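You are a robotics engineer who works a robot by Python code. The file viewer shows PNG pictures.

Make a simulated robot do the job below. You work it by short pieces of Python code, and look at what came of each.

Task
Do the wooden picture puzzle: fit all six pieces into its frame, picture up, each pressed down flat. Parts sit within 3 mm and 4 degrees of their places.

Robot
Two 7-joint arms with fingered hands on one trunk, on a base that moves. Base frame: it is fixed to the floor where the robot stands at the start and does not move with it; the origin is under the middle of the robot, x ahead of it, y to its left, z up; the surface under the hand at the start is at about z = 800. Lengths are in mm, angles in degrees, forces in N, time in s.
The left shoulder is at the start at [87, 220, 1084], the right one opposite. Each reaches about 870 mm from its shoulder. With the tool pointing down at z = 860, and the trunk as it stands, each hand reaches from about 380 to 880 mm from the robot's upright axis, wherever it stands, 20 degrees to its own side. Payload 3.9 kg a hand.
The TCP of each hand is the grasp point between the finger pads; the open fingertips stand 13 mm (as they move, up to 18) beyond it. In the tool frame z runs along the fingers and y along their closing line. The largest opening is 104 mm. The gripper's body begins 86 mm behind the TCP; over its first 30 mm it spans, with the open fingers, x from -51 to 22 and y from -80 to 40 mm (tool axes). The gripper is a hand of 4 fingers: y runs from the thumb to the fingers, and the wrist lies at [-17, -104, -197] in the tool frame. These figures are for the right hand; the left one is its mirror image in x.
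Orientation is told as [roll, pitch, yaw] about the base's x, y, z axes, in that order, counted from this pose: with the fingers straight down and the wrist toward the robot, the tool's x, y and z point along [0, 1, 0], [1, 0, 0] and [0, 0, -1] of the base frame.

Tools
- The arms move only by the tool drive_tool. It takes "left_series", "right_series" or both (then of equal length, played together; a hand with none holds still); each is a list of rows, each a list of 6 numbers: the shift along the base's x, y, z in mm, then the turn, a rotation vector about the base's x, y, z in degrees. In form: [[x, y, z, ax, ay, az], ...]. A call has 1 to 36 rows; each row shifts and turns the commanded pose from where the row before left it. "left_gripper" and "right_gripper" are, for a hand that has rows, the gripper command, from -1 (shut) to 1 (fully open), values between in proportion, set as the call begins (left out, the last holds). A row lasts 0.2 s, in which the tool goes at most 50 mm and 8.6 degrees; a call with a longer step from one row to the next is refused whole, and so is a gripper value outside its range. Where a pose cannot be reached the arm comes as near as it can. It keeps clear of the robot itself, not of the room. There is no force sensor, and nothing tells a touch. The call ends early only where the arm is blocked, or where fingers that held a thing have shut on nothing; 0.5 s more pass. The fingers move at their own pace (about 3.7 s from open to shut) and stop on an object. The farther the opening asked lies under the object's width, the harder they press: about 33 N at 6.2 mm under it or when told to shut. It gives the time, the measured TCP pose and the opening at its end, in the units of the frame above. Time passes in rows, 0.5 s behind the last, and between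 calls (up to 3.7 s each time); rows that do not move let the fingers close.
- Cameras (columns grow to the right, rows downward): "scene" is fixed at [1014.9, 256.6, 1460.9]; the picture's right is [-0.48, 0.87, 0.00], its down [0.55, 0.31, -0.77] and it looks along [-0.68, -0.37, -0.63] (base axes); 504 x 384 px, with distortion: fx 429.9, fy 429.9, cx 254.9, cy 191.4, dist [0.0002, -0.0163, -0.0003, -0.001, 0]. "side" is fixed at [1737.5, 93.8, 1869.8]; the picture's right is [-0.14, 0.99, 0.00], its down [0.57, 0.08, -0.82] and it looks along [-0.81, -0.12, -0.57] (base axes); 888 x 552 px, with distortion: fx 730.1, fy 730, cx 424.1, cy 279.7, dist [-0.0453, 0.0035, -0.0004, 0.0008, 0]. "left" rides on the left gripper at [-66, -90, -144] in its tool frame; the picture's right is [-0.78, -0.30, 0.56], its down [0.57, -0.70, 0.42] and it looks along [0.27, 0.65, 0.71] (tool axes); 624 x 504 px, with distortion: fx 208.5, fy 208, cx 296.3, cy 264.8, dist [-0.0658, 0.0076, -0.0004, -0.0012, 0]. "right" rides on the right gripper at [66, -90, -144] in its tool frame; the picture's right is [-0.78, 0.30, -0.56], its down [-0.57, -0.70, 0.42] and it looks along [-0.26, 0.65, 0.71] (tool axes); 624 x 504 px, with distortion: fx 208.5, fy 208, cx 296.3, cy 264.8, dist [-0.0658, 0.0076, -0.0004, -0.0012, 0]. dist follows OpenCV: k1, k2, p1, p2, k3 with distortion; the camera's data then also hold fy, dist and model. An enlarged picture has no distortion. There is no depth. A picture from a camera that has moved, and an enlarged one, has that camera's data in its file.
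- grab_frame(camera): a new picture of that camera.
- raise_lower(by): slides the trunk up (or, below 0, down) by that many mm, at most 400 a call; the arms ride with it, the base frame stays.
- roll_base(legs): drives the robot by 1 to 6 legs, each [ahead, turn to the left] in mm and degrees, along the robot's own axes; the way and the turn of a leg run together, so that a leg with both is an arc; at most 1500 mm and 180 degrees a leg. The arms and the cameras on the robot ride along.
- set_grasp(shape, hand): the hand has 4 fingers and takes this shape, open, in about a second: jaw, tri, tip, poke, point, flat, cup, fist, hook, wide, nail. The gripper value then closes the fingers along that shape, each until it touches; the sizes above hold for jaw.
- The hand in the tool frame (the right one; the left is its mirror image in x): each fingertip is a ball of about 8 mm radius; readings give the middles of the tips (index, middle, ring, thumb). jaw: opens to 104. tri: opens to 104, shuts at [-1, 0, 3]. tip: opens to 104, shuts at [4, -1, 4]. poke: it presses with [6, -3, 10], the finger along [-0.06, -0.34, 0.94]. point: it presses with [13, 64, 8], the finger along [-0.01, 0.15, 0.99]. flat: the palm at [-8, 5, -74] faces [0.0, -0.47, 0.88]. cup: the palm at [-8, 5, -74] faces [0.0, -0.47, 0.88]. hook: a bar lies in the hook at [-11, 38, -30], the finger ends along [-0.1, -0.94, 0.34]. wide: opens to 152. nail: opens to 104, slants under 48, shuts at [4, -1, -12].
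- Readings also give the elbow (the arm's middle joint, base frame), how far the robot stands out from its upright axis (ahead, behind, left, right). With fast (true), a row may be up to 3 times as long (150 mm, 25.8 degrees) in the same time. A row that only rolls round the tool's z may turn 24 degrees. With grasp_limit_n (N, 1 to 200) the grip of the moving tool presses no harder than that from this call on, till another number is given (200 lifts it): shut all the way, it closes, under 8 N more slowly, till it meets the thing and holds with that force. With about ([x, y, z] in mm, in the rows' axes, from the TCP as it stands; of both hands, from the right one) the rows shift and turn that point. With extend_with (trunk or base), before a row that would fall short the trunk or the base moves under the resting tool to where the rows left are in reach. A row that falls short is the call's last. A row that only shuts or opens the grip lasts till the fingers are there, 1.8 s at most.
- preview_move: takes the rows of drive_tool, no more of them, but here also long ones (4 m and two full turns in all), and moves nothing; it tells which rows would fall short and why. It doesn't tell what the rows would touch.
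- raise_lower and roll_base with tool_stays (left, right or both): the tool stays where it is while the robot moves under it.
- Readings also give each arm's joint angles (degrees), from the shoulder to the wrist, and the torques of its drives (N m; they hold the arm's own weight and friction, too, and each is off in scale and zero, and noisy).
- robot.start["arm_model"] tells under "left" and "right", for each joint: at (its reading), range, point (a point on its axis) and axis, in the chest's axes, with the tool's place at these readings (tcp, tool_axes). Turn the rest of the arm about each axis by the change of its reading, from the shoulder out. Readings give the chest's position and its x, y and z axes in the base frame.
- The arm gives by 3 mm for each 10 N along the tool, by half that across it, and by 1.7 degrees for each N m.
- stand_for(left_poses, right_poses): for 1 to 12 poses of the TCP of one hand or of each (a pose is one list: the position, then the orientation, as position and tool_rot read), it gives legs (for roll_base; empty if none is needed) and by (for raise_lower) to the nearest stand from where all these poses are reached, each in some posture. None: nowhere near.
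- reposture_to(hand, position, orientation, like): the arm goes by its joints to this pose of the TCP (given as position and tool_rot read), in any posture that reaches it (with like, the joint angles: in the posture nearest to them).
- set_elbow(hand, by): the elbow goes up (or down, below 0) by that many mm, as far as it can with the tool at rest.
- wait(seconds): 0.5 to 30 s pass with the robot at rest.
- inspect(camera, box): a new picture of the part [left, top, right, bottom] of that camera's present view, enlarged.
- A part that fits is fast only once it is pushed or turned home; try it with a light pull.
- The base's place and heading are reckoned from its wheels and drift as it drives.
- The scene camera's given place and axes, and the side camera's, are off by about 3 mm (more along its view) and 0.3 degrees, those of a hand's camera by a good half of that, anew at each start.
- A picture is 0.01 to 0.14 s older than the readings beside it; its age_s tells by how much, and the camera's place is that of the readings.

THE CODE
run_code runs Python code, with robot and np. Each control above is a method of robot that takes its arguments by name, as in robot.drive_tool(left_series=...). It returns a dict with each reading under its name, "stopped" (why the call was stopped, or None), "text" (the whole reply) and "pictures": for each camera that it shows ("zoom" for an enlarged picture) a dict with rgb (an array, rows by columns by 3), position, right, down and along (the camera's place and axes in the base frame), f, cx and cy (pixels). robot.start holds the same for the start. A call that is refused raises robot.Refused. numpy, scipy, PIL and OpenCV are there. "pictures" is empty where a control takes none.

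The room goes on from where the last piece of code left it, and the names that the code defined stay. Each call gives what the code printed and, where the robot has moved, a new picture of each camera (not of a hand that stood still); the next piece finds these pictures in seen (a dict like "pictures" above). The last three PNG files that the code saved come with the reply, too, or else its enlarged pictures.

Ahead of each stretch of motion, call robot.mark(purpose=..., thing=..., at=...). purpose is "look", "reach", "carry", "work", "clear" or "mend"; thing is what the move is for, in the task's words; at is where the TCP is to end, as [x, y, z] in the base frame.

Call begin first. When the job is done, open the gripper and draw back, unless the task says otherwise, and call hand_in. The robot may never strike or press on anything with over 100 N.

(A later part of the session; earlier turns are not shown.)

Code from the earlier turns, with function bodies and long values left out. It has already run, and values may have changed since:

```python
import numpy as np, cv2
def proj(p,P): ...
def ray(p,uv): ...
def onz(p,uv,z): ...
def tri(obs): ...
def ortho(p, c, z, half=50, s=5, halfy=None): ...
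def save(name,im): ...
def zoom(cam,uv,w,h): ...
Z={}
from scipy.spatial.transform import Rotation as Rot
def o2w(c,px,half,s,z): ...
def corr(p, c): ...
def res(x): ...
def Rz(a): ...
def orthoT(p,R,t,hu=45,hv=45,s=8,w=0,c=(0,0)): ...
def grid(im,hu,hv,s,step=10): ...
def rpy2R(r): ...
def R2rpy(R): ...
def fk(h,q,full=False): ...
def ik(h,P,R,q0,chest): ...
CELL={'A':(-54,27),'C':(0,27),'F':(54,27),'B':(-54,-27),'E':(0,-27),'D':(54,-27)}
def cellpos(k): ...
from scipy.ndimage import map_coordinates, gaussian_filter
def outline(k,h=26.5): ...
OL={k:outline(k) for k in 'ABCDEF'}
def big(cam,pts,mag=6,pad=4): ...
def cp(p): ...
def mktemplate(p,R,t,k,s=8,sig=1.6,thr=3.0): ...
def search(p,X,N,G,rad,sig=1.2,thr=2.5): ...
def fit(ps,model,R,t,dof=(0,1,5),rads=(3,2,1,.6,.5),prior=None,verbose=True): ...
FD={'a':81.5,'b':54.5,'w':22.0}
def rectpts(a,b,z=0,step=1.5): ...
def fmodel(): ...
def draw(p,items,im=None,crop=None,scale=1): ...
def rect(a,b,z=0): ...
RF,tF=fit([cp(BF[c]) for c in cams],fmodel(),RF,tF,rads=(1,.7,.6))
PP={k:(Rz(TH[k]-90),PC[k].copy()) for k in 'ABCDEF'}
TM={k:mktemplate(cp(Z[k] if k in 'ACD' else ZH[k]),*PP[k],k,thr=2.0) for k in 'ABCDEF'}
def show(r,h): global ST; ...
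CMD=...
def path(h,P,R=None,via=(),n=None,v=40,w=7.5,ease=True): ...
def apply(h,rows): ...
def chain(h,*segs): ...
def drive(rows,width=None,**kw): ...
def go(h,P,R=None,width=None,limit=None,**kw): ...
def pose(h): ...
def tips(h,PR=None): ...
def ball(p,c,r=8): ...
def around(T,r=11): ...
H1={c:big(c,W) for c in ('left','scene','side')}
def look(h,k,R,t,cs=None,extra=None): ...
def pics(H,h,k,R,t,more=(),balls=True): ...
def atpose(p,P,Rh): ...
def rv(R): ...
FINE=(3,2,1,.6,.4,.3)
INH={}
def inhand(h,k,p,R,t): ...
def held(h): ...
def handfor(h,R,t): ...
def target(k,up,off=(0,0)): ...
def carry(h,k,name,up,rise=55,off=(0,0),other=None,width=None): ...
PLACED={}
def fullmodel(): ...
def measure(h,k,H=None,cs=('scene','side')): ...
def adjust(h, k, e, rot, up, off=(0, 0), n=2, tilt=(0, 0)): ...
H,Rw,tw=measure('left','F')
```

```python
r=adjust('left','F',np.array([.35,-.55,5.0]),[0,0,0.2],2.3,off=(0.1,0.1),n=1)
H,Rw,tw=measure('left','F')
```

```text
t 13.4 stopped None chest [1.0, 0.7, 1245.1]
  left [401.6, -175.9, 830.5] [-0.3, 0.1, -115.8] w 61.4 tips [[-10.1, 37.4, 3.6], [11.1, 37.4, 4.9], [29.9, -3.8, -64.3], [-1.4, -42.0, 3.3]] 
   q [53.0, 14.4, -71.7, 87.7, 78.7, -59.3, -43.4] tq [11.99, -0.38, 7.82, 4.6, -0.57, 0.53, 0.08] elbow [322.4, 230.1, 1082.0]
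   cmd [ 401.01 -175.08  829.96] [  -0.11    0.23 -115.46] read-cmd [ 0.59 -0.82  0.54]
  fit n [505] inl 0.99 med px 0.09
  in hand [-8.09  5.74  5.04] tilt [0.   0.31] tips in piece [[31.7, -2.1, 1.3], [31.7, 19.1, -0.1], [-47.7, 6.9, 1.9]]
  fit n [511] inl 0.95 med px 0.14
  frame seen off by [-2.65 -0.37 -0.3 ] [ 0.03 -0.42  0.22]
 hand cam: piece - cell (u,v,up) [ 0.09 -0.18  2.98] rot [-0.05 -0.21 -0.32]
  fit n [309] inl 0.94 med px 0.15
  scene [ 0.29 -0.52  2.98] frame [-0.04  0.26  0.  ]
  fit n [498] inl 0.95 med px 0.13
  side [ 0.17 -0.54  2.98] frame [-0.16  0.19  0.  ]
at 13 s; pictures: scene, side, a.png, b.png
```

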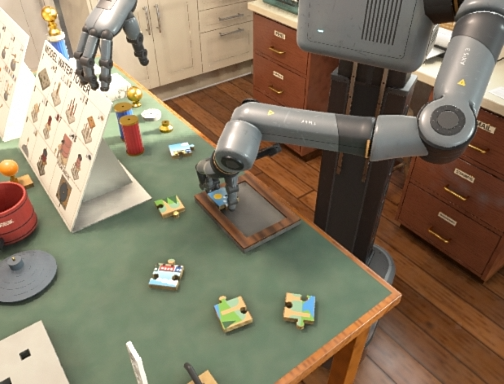

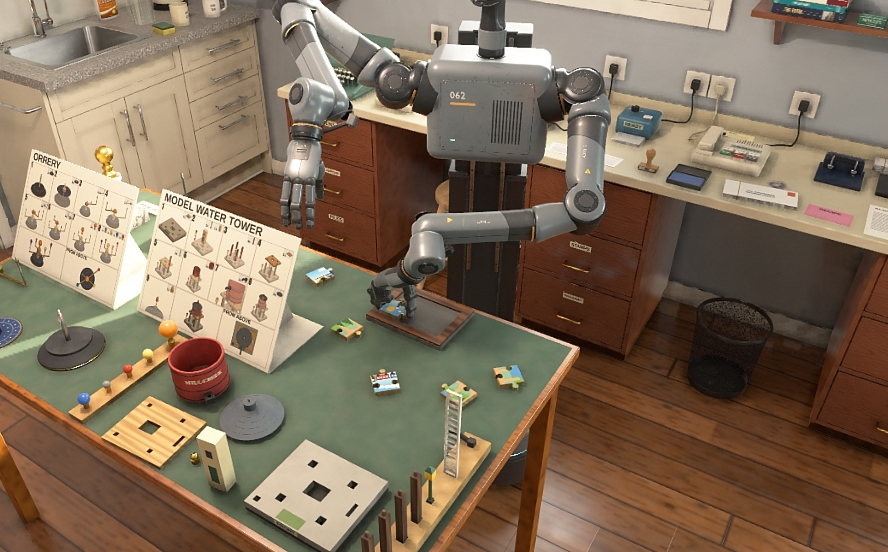

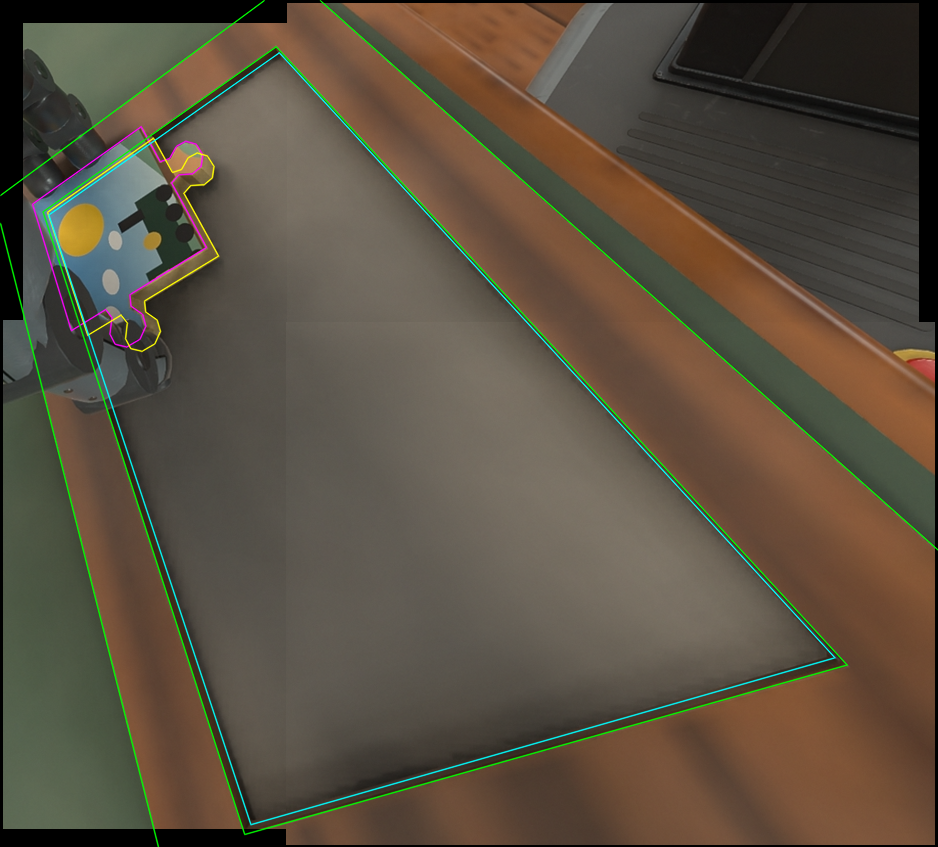

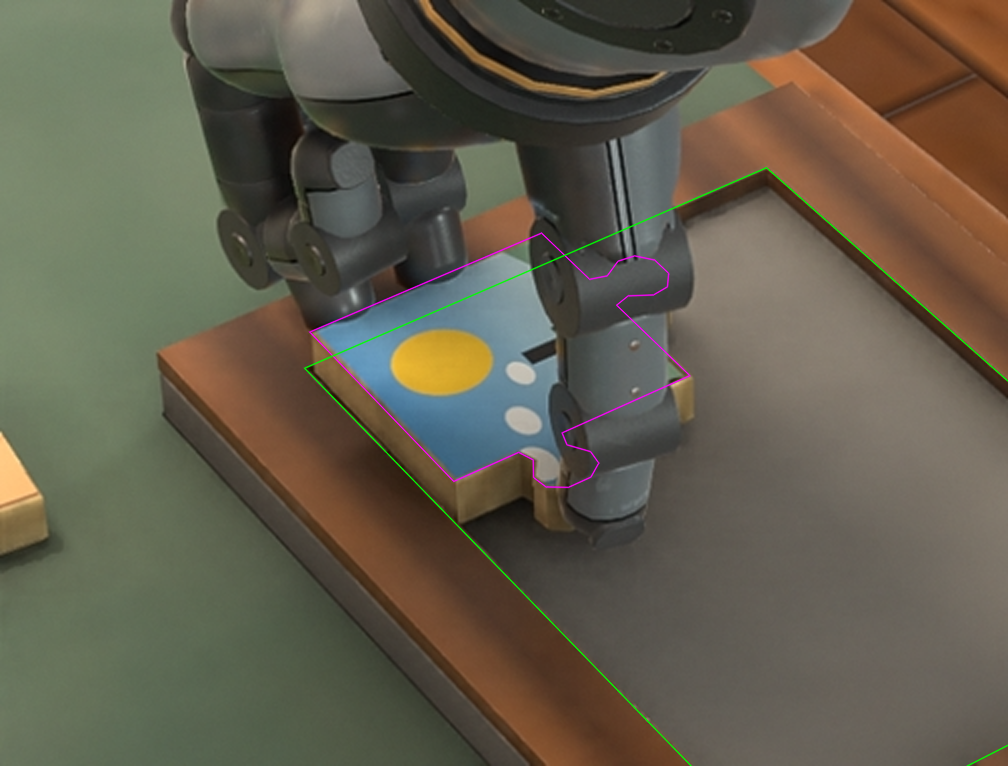

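```python
robot.mark(purpose='clear',thing='puzzle piece with the sun',at=(CMD['left'][0]+[0,0,20]).round(1).tolist())
r=drive({'left':np.zeros((1,6))},{'left':74})
def seated(h,k,up0=0,cs=('scene','side')):
    R,t=target(k,up0)
    H={h:big(h,np.vstack([rect(86,59)@RF.T+tF,OL[k]@R.T+t]),mag=3)}
    for c in cs:H[c]=big(c,np.vstack([OL[k]@R.T+t,OL[k]@R.T+t-[0,0,20]]))
    p=atpose(H[h],*CMD[h])
    Rf,tf=fit([p],fmodel(),RF,tF,dof=(0,1,2,5),rads=(2.5,1.5,1),verbose=False)
    Rf,tf=fit([p],fmodel(),Rf,tf,dof=range(6),rads=(.8,.6,.5));c=np.r_[CELL[k],6]
    print('  frame seen off by',tf-tF,rv(Rf@RF.T))
    R2,t2=fit([p],TM[k],Rf,tf+Rf@(c+[0,0,up0]),dof=range(6),rads=FINE)
    e=Rf.T@(t2-tf)-c;Re=Rf.T@R2;print(' hand cam: piece - cell (u,v,up)',e,'rot',rv(Re));Rw,tw=RF@Re,tF+RF@(e+c)
    for cc in cs:
        try:
            q=cp(H[cc]);Rg,tg=fit([q],fmodel(),RF,tF,dof=(0,1),rads=(.9,.7),verbose=False)
            R3,t3=fit([q],TM[k],Rw,tw+tg-tF,dof=(0,1),rads=(1.5,1,.6));print(' ',cc,RF.T@(t3-tg)-c,'frame',tg-tF)
        except Exception as ex: print(cc,ex)
    save('a.png',draw(p,[(OL[k]@R2.T+t2,(255,0,255))]));save('b.png',draw(cp(H[cs[0]]),[],scale=2))
    PLACED[k]=(Re,e+c);return H
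H=seated('left','F')
```

```text
t 14.9 stopped None chest [1.2, 0.8, 1245.0]
  left [403.0, -176.1, 829.1] [-0.5, 0.0, -115.5] w 74.7 tips [[-11.9, 43.7, 4.6], [11.1, 48.3, 4.1], [30.1, -7.0, -54.6], [0.1, -45.5, 2.8]] 
   q [53.0, 14.4, -71.7, 87.7, 78.6, -59.3, -43.4] tq [11.91, -1.15, 7.49, 5.38, -0.36, 0.52, 0.11] elbow [319.3, 228.4, 1082.9]
   cmd [ 401.01 -175.08  829.96] [  -0.11    0.23 -115.46] read-cmd [ 1.99 -1.02 -0.86]
  fit n [507] inl 0.95 med px 0.13
  frame seen off by [-3.37 -0.86  0.15] [ 0.06 -0.41  0.14]
  fit n [511] inl 0.99 med px 0.08
 hand cam: piece - cell (u,v,up) [-1.09  0.39  1.  ] rot [-0.1   0.14 -0.15]
  fit n [306] inl 0.94 med px 0.13
  scene [-0.91  0.04  1.  ] frame [-0.01  0.25  0.  ]
  fit n [492] inl 0.97 med px 0.14
  side [-0.95  0.03  1.  ] frame [-0.16  0.22  0.  ]
at 15 s; pictures: scene, left, side, a.png, b.png
```

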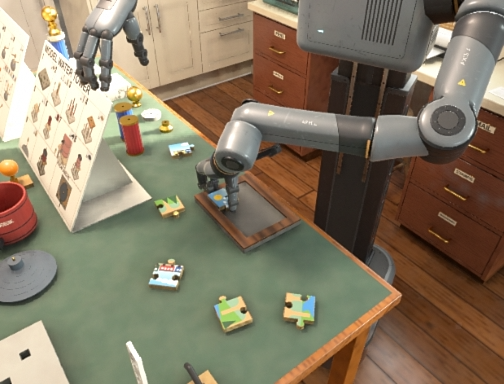

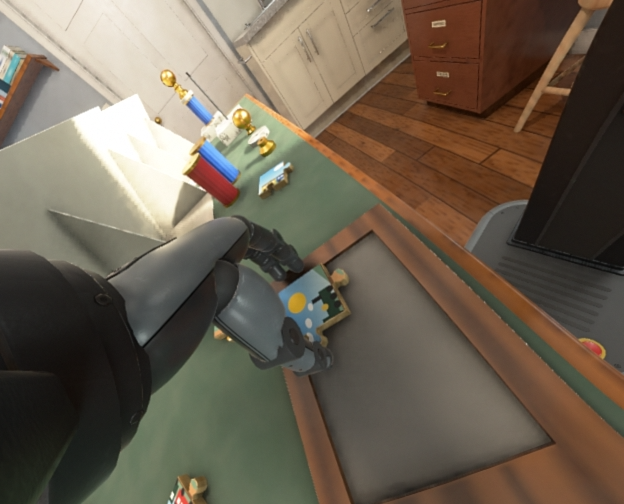

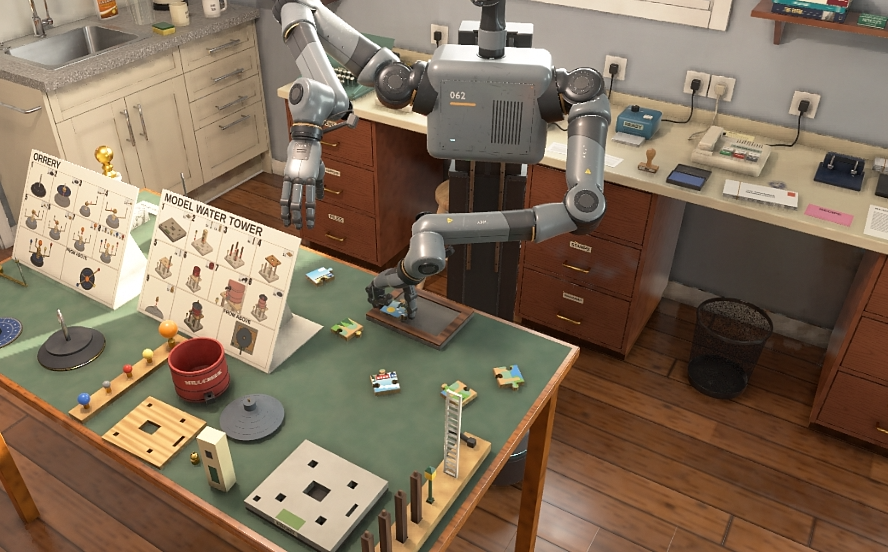

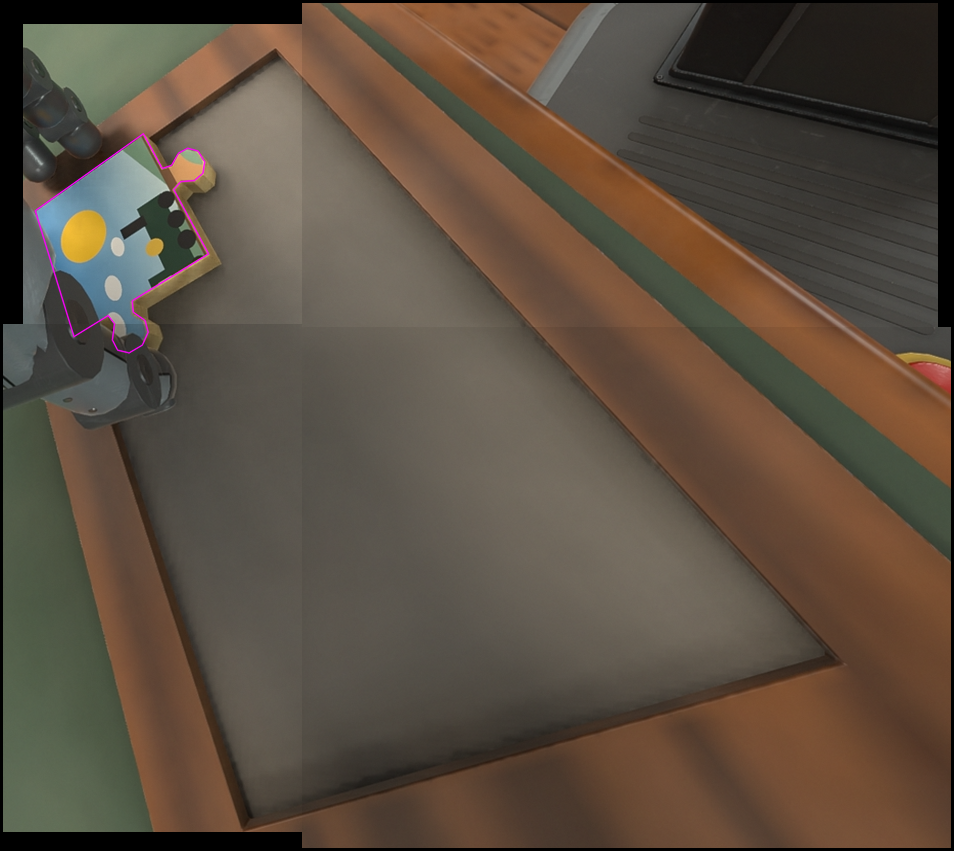

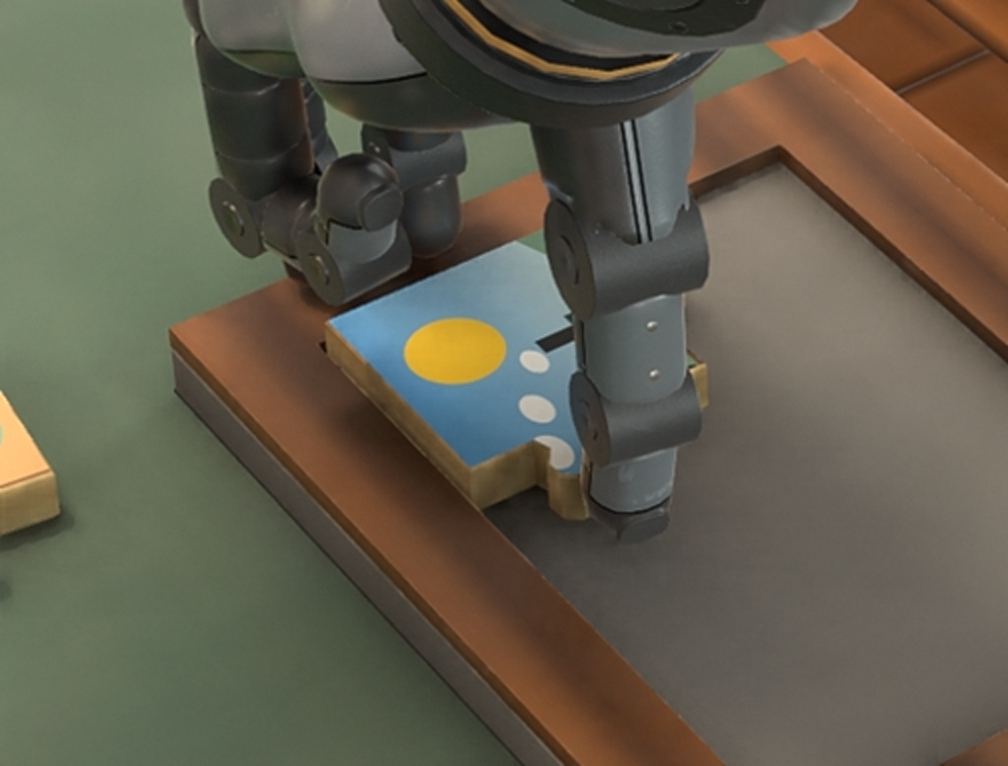

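```python
h='left';p=atpose(H[h],*CMD[h])
Rf,tf=fit([p],fmodel(),RF,tF,dof=(0,1,2,5),rads=(2.5,1.5,1),verbose=False);Rf,tf=fit([p],fmodel(),Rf,tf,dof=range(6),rads=(.8,.6,.5))
R2,t2=Rf@PLACED['F'][0],tf+Rf@PLACED['F'][1]
def wall(p,R,t,a,b,z0=3,z1=-14,s=20):
    a=np.array(a,float);b=np.array(b,float);L=np.linalg.norm(b-a);zs=z0-(np.arange(int((z0-z1)*s))+.5)/s;ls=np.linspace(0,1,300)
    P=np.array([[*(a+(b-a)*l),z] for z in zs for l in ls])@R.T+t
    uv=proj(p,P).reshape(len(zs),len(ls),2).astype(np.float32);im=cv2.remap(p['rgb'],uv[...,0],uv[...,1],cv2.INTER_CUBIC)
    pr=im.astype(float).mean(1);g=np.linalg.norm(gaussian_filter(pr,(3,0),order=(1,0)),axis=1)
    print([(round(float(zs[i]),2),round(float(g[i]),1)) for i in range(1,len(g)-1) if g[i]>g[i-1] and g[i]>=g[i+1] and g[i]>1])
    im=np.clip(im*1.6,0,255).astype(np.uint8)
    for z in range(z1+1,z0): cv2.line(im,(0,int((z0-z)*s)),(12 if z%5 else 30,int((z0-z)*s)),(255,0,255),1)
    return im
q=atpose(big('left',np.array([[30,0,0],[82,-25,0],[82,0,0],[58,-20,-4]])@RF.T+tF),*CMD[h])
ims=[wall(p,Rf,tf,(-FD['a'],-30),(-FD['a'],30)),wall(q,Rf,tf,(FD['a'],-25),(FD['a'],-8)),wall(q,R2,t2,(-26.5,-24),(-26.5,-3)),wall(cp(H['scene']),RF,tF+[0,.25,0],(20,-FD['b']),(70,-FD['b'])),wall(cp(Z['F']),*PP['F'],(-20,26.5),(20,26.5))]
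save('a.png',np.hstack(ims));save('b.png',draw(q,[],scale=1.5))
```

```text
fit n [507] inl 0.95 med px 0.13
[(-0.02, 2.7), (-1.28, 1.2)]
[(0.77, 1.6), (0.23, 6.0), (-0.23, 5.6), (-4.42, 1.0), (-6.07, 2.0), (-7.12, 2.3)]
[(0.27, 10.5), (-0.42, 1.1), (-1.62, 4.4), (-11.47, 4.5)]
[(-0.12, 5.5), (-4.58, 4.4)]
[(0.58, 5.5), (-0.73, 3.8), (-10.57, 6.5), (-11.57, 1.1)]
at 15 s; pictures: a.png, b.png
```

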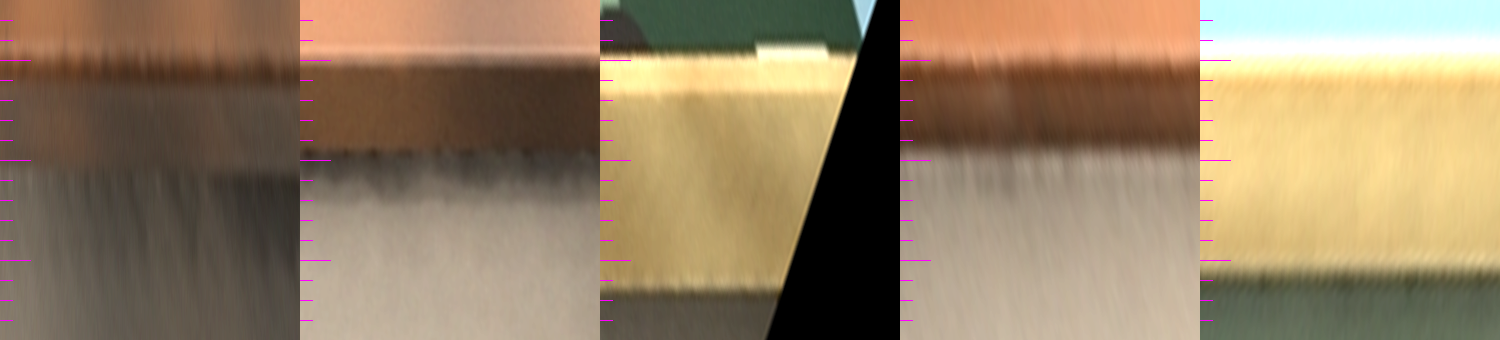

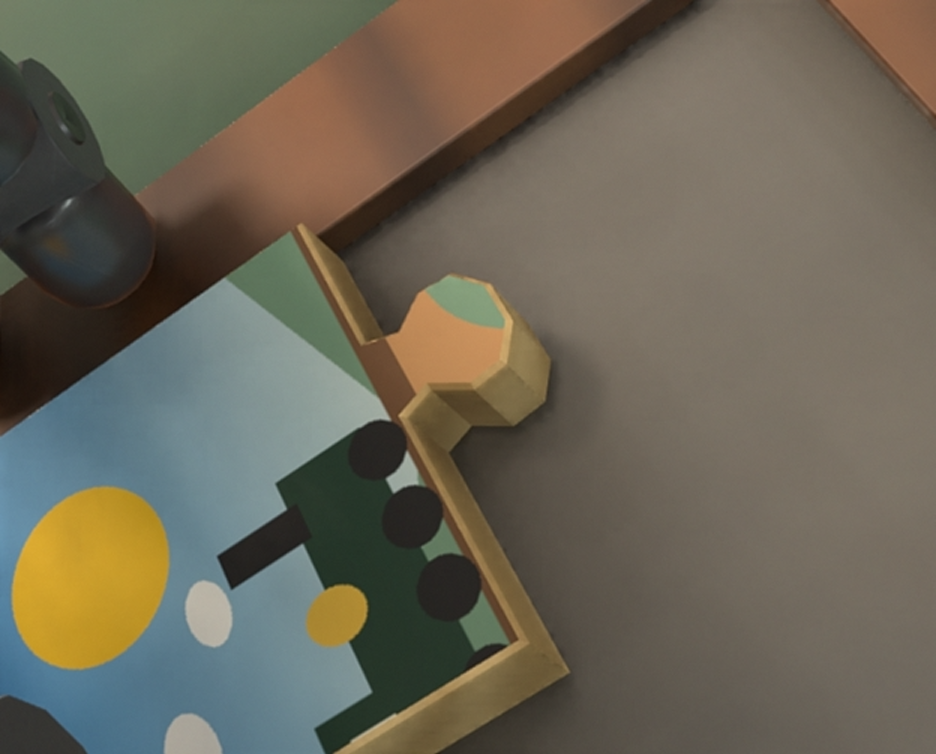

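```python
def tipsin(h,k,H):
    p=atpose(H[h],*CMD[h])
    Rf,tf=fit([p],fmodel(),RF,tF,dof=(0,1,2,5),rads=(2.5,1.5,1),verbose=False);Rf,tf=fit([p],fmodel(),Rf,tf,dof=range(6),rads=(.8,.6,.5),verbose=False)
    R2,t2=Rf@PLACED[k][0],tf+Rf@PLACED[k][1];return (tips(h,CMD[h])-t2)@R2
T=tipsin('left','F',H);print(T)
gap=-40.2-T[2,0]-np.sqrt(8.8**2-(T[2,2]+.3)**2);print(gap)
P=CMD['left'][0]+RF@[gap+1.5,0,0.2]
robot.mark(purpose='work',thing='puzzle piece with the sun',at=P.round(1).tolist())
r=go('left',P,n=2)
H=seated('left','F',1)
print(tipsin('left','F',H))
```

```text
[[ 38.32  -4.08   2.1 ]
 [ 43.04  18.9    2.47]
 [-50.82   8.42   3.61]]
2.7325903038397543
t 15.7 stopped None chest [1.1, 0.9, 1245.0]
  left [399.8, -180.2, 830.7] [-0.5, 0.0, -115.5] w 73.0 tips [[-11.9, 43.7, 4.6], [11.2, 43.9, 3.9], [30.4, -6.5, -54.3], [0.1, -45.5, 2.8]] 
   q [53.0, 13.8, -71.8, 87.5, 78.3, -59.2, -42.9] tq [11.98, -1.08, 6.84, 5.6, -0.24, 0.45, 0.15] elbow [321.1, 224.8, 1083.8]
   cmd [ 399.21 -178.91  830.16] [  -0.11    0.23 -115.46] read-cmd [ 0.59 -1.29  0.54]
  fit n [498] inl 0.95 med px 0.15
  frame seen off by [-2.81 -0.32 -0.21] [ 0.08 -0.44  0.07]
  fit n [501] inl 1.00 med px 0.09
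 hand cam: piece - cell (u,v,up) [0.93 0.16 0.94] rot [-0.13  0.16 -0.41]
  fit n [297] inl 0.92 med px 0.16
  scene [ 1.2  -0.28  0.94] frame [0.   0.27 0.  ]
  fit n [496] inl 0.96 med px 0.13
  side [ 1.11 -0.3   0.94] frame [-0.16  0.22  0.  ]
[[ 41.25  -3.82   2.81]
 [ 41.44  19.28   3.38]
 [-47.96   8.17   4.24]]
at 16 s; pictures: scene, left, side, a.png, b.png
```

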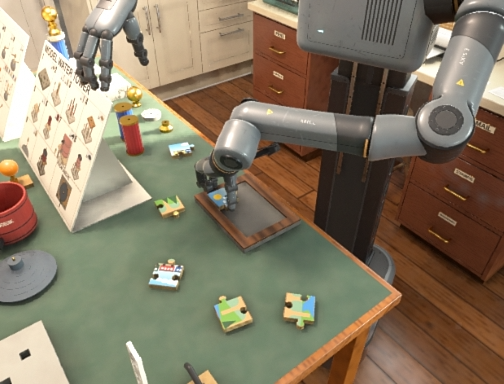

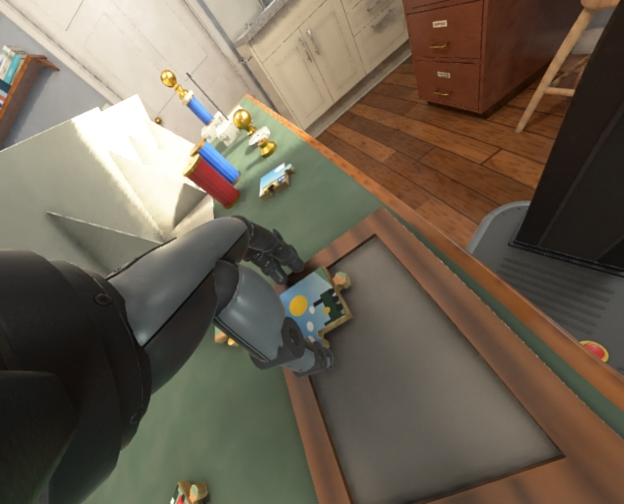

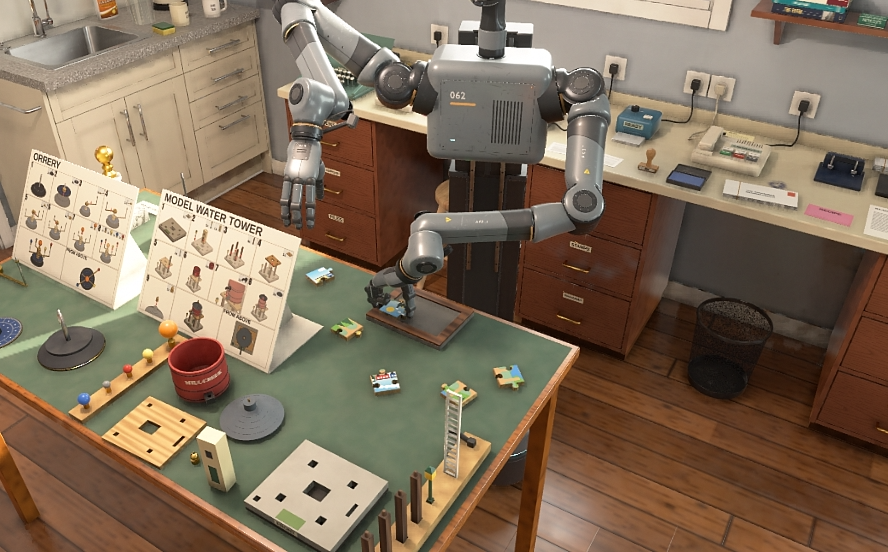

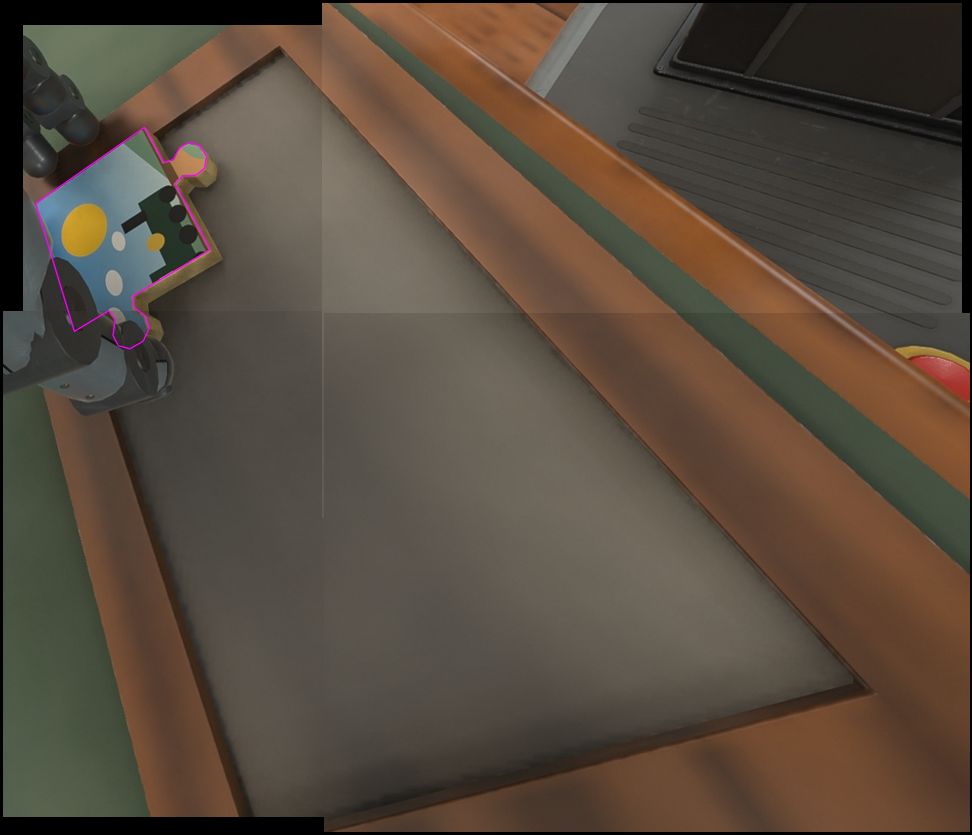

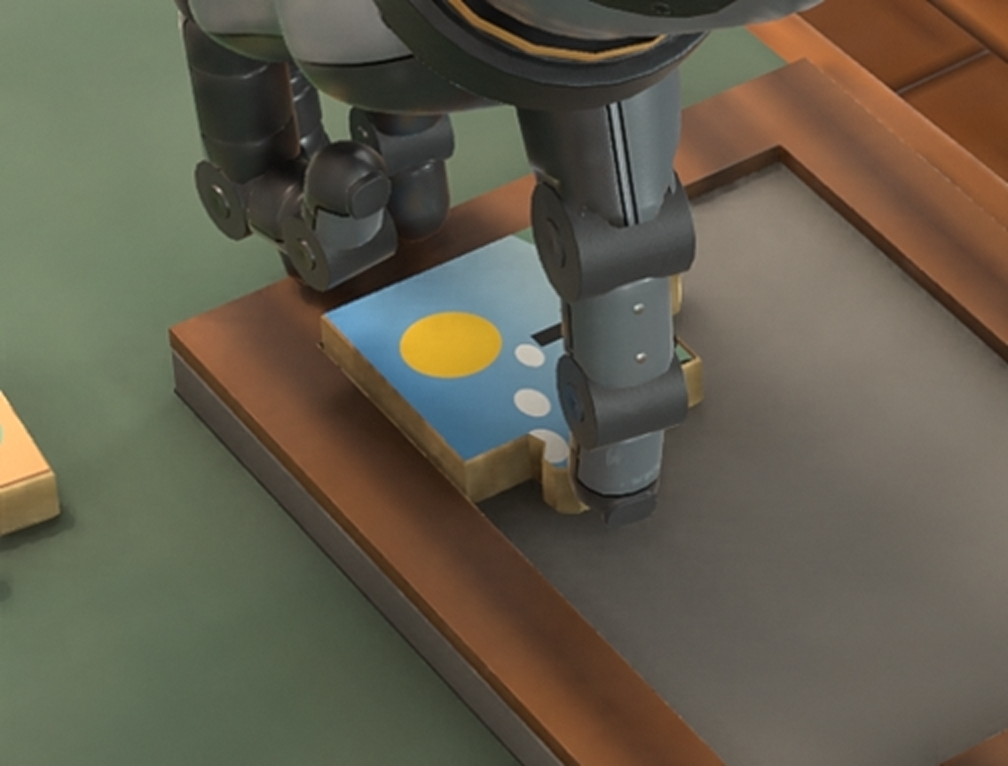

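```python
GRIP={'D':((-6.85,-6.45),-90),'B':((0,-4.1),-90),'A':((6.85,5.15),90),'C':((0,-6.85),0),'E':((0,0),0)}
def grip_pose(k,z):
    R,t=PP[k];g=R@np.r_[GRIP[k][0],0]+t;g[2]=z;return g,rpy2R([0,0,rv(R)[2]+90+GRIP[k][1]])
P,Rh=grip_pose('D',836);Ps=CMD['left'][0];print(P,R2rpy(Rh))
rows=chain('left',dict(P=Ps+RF@[-3,0,7],n=1),dict(P=Ps+RF@[-3,0,22],n=1),dict(P=P,R=Rh,via=[Ps+[10,10,45],P+[0,0,25]],w=8))
tx=robot.preview_move(left_series=rows.tolist())['text'];print(len(rows),tx)
if 'every row' in tx:
    robot.mark(purpose='reach',thing='puzzle piece with one tree',at=[P[0],P[1],815.5])
    r=drive({'left':rows},{'left':79})
```

```text
[643.33  -6.37 836.  ] [ 0.   0.  53.2]
25 every row is in reach
left fingertips at the last pose, as now bent (base frame): [[678.0, 22.0, 832.0], [661.0, 35.0, 832.0], [615.0, 5.0, 890.0], [616.0, -44.0, 833.0]]
t 21.2 stopped None chest [-0.4, 0.4, 1246.9]
  left [643.4, -7.4, 836.9] [0.0, 0.0, 53.3] w 78.9 tips [[-10.4, 46.7, 4.4], [11.6, 46.8, 4.0], [30.4, -6.5, -54.3], [-0.6, -49.3, 2.8]] 
   q [53.0, -3.0, -55.5, 46.6, 7.9, -91.3, 108.8] tq [14.71, 0.14, 3.09, 6.11, -1.51, -0.07, 0.15] elbow [305.7, 145.5, 1079.4]
   cmd [643.33  -6.37 836.  ] [ 0.   0.  53.2] read-cmd [ 0.07 -1.03  0.9 ]
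at 21 s; pictures: scene, left, side
```

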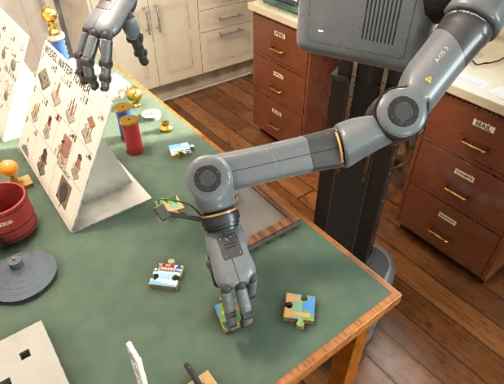

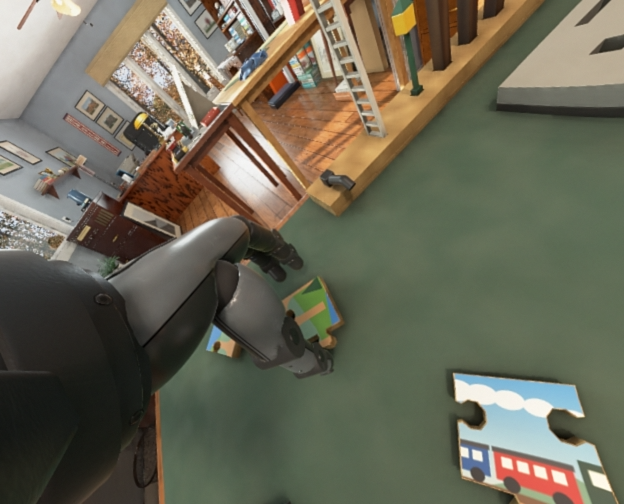

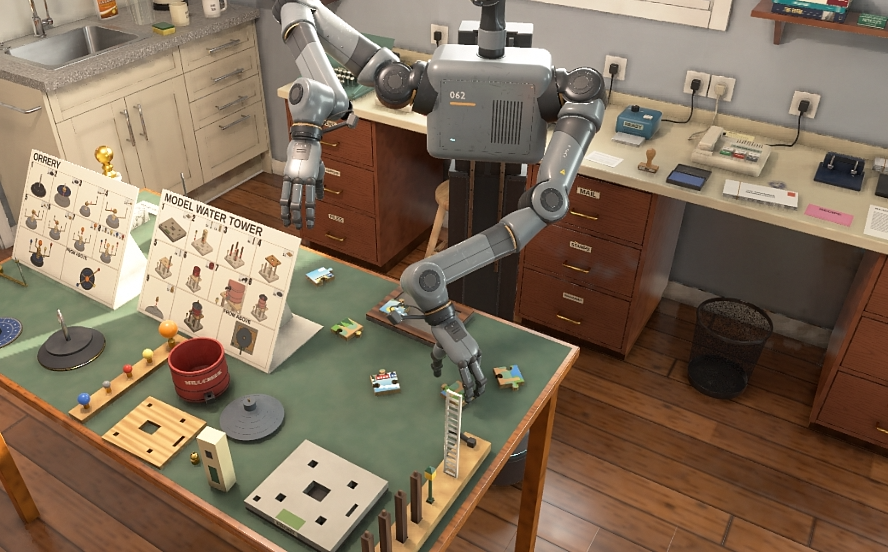

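```python
def aim(h,k,gt=(-.3,-1.2,4.6),rads=FINE):
    R,t=PP[k];p0=big(h,np.vstack([OL[k]@R.T+t,around(tips(h),9)]));p=atpose(p0,*CMD[h])
    R2,t2=fit([p],TM[k],R,t,dof=(0,1,5),rads=(5,4,3),verbose=False)
    R2,t2=fit([p],TM[k],R2,t2,dof=range(6),rads=rads);print('seen off by',t2-t,rv(R2@R.T))
    save('a.png',draw(p,[(OL[k]@R2.T+t2,(255,0,255))]+[(ball(p,x),(0,255,0)) for x in tips(h,CMD[h])],scale=1.5))
    im=orthoT(p,R2,t2,45,45,12);cv2.polylines(im,[np.round((np.c_[(OL[k][:,0]+45)*12,(45-OL[k][:,1])*12]-.5)*16).astype(np.int32)],True,(255,0,255),1,cv2.LINE_AA,4);save('b.png',im)
    Rh=rpy2R([0,0,rv(R2)[2]+90+GRIP[k][1]]);P=R2@np.r_[GRIP[k][0],0]+t2-Rh@np.array(gt);print('grip at',P,R2rpy(Rh))
    return P,Rh,(p,R2,t2)
Pg,Rg,AD=aim('left','D')
```

```text
fit n [435] inl 1.00 med px 0.08
seen off by [ 2.15 -0.14 -0.22] [-0.22 -0.06 -0.15]
grip at [645.93  -5.37 815.81] [ 0.    0.   53.05]
at 21 s; pictures: a.png, b.png
```

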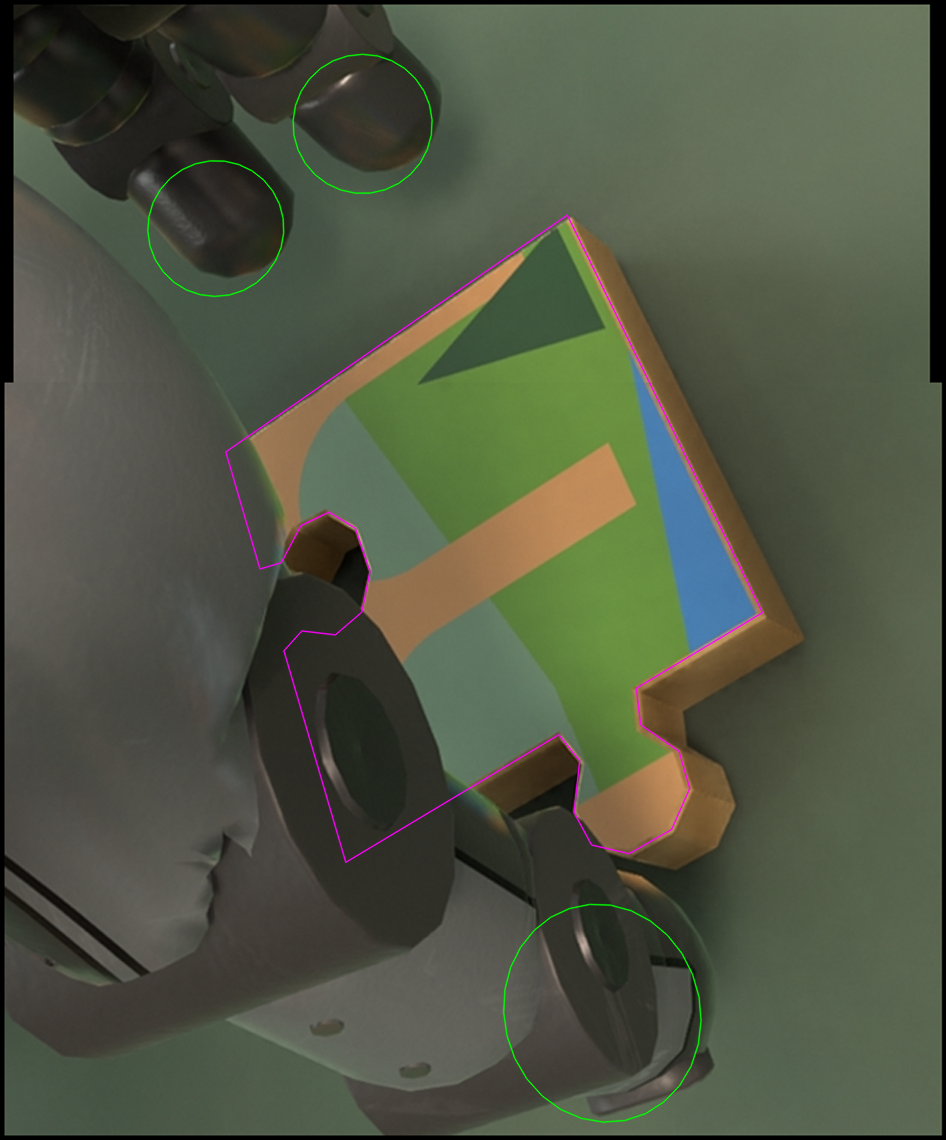

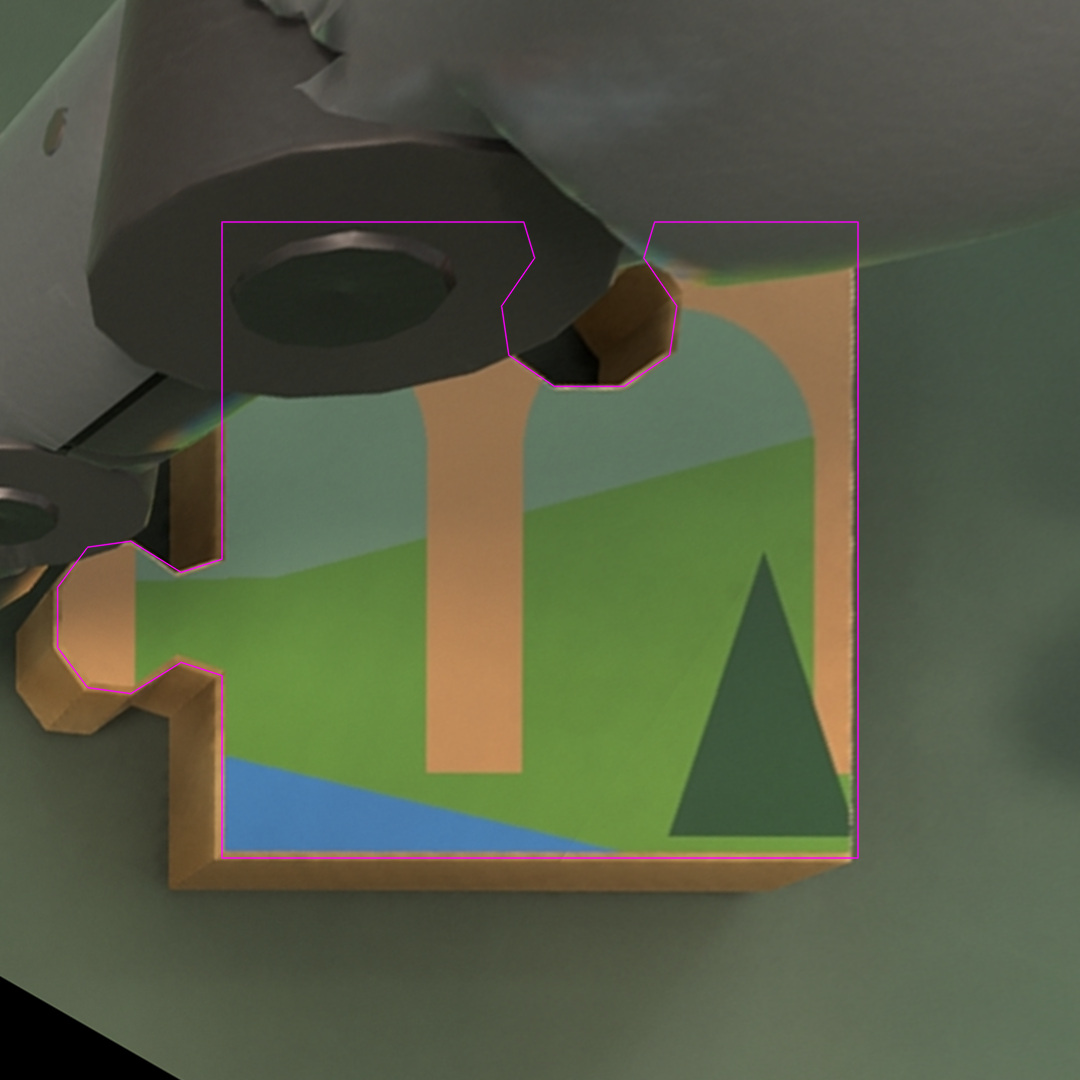

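```python
TM['D']['X']=TM['D']['X']+[.17,-.16,0]
Pg=Pg+Rg@[.7,-.2,0]
r=go('left',Pg,Rg,n=3)
r=drive({'left':np.zeros((1,6))},{'left':0},grasp_limit_n=8)
def gripped(h,k,R,t):
    p0=big(h,np.vstack([OL[k]@R.T+t,around(tips(h),9)]));R2,t2=inhand(h,k,p0,R,t);p=atpose(p0,*CMD[h])
    save('a.png',draw(p,[(OL[k]@R2.T+t2,(255,0,255))],scale=1.2))
gripped('left','D',AD[1],AD[2])
def regview(p,k,R,t,name):
    R2,t2=fit([p],TM[k],R,t,dof=range(6),rads=FINE)
    im=orthoT(p,R2,t2,45,45,12);cv2.polylines(im,[np.round((np.c_[(OL[k][:,0]+45)*12,(45-OL[k][:,1])*12]-.5)*16).astype(np.int32)],True,(255,0,255),1,cv2.LINE_AA,4);save(name,im)
regview(cp(H1['left']),'F',*PP['F'],'b.png')
```

```text
t 22.0 stopped None chest [-0.9, -0.4, 1246.5]
  left [645.1, -5.8, 815.8] [0.0, -0.1, 53.2] w 78.9 tips [[-10.4, 46.7, 4.4], [11.6, 46.8, 4.0], [30.4, -6.5, -54.3], [-0.6, -49.3, 2.8]] 
   q [55.3, -2.7, -62.2, 42.6, 14.5, -87.5, 111.8] tq [15.45, 0.54, 3.75, 5.35, -1.47, -0.29, 0.13] elbow [311.9, 145.1, 1085.1]
   cmd [645.25  -5.11 815.81] [ 0.    0.   53.05] read-cmd [-0.15 -0.69 -0.01]
t 23.5 stopped None chest [-1.2, -0.4, 1246.6]
  left [645.8, -5.1, 818.4] [0.0, 0.0, 53.2] w 60.9 tips [[-10.1, 39.0, 4.5], [10.5, 39.4, 3.4], [29.9, -7.2, -59.1], [0.6, -39.1, 2.8]] 
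   q [55.3, -2.6, -62.0, 42.9, 14.5, -87.6, 111.7] tq [14.57, 0.86, 3.73, 4.96, -1.25, -0.3, 0.06] elbow [310.3, 144.5, 1084.4]
   cmd [645.25  -5.11 815.81] [ 0.    0.   53.05] read-cmd [0.55 0.01 2.59]
  fit n [384] inl 0.99 med px 0.09
  in hand [6.92 7.38 6.19] tilt [ 0.16 -0.24] tips in piece [[31.5, -17.2, 1.5], [32.0, 3.4, 2.7], [-46.5, -6.0, 3.5]]
  fit n [516] inl 1.00 med px 0.06
at 24 s; pictures: scene, left, side, a.png, b.png
```

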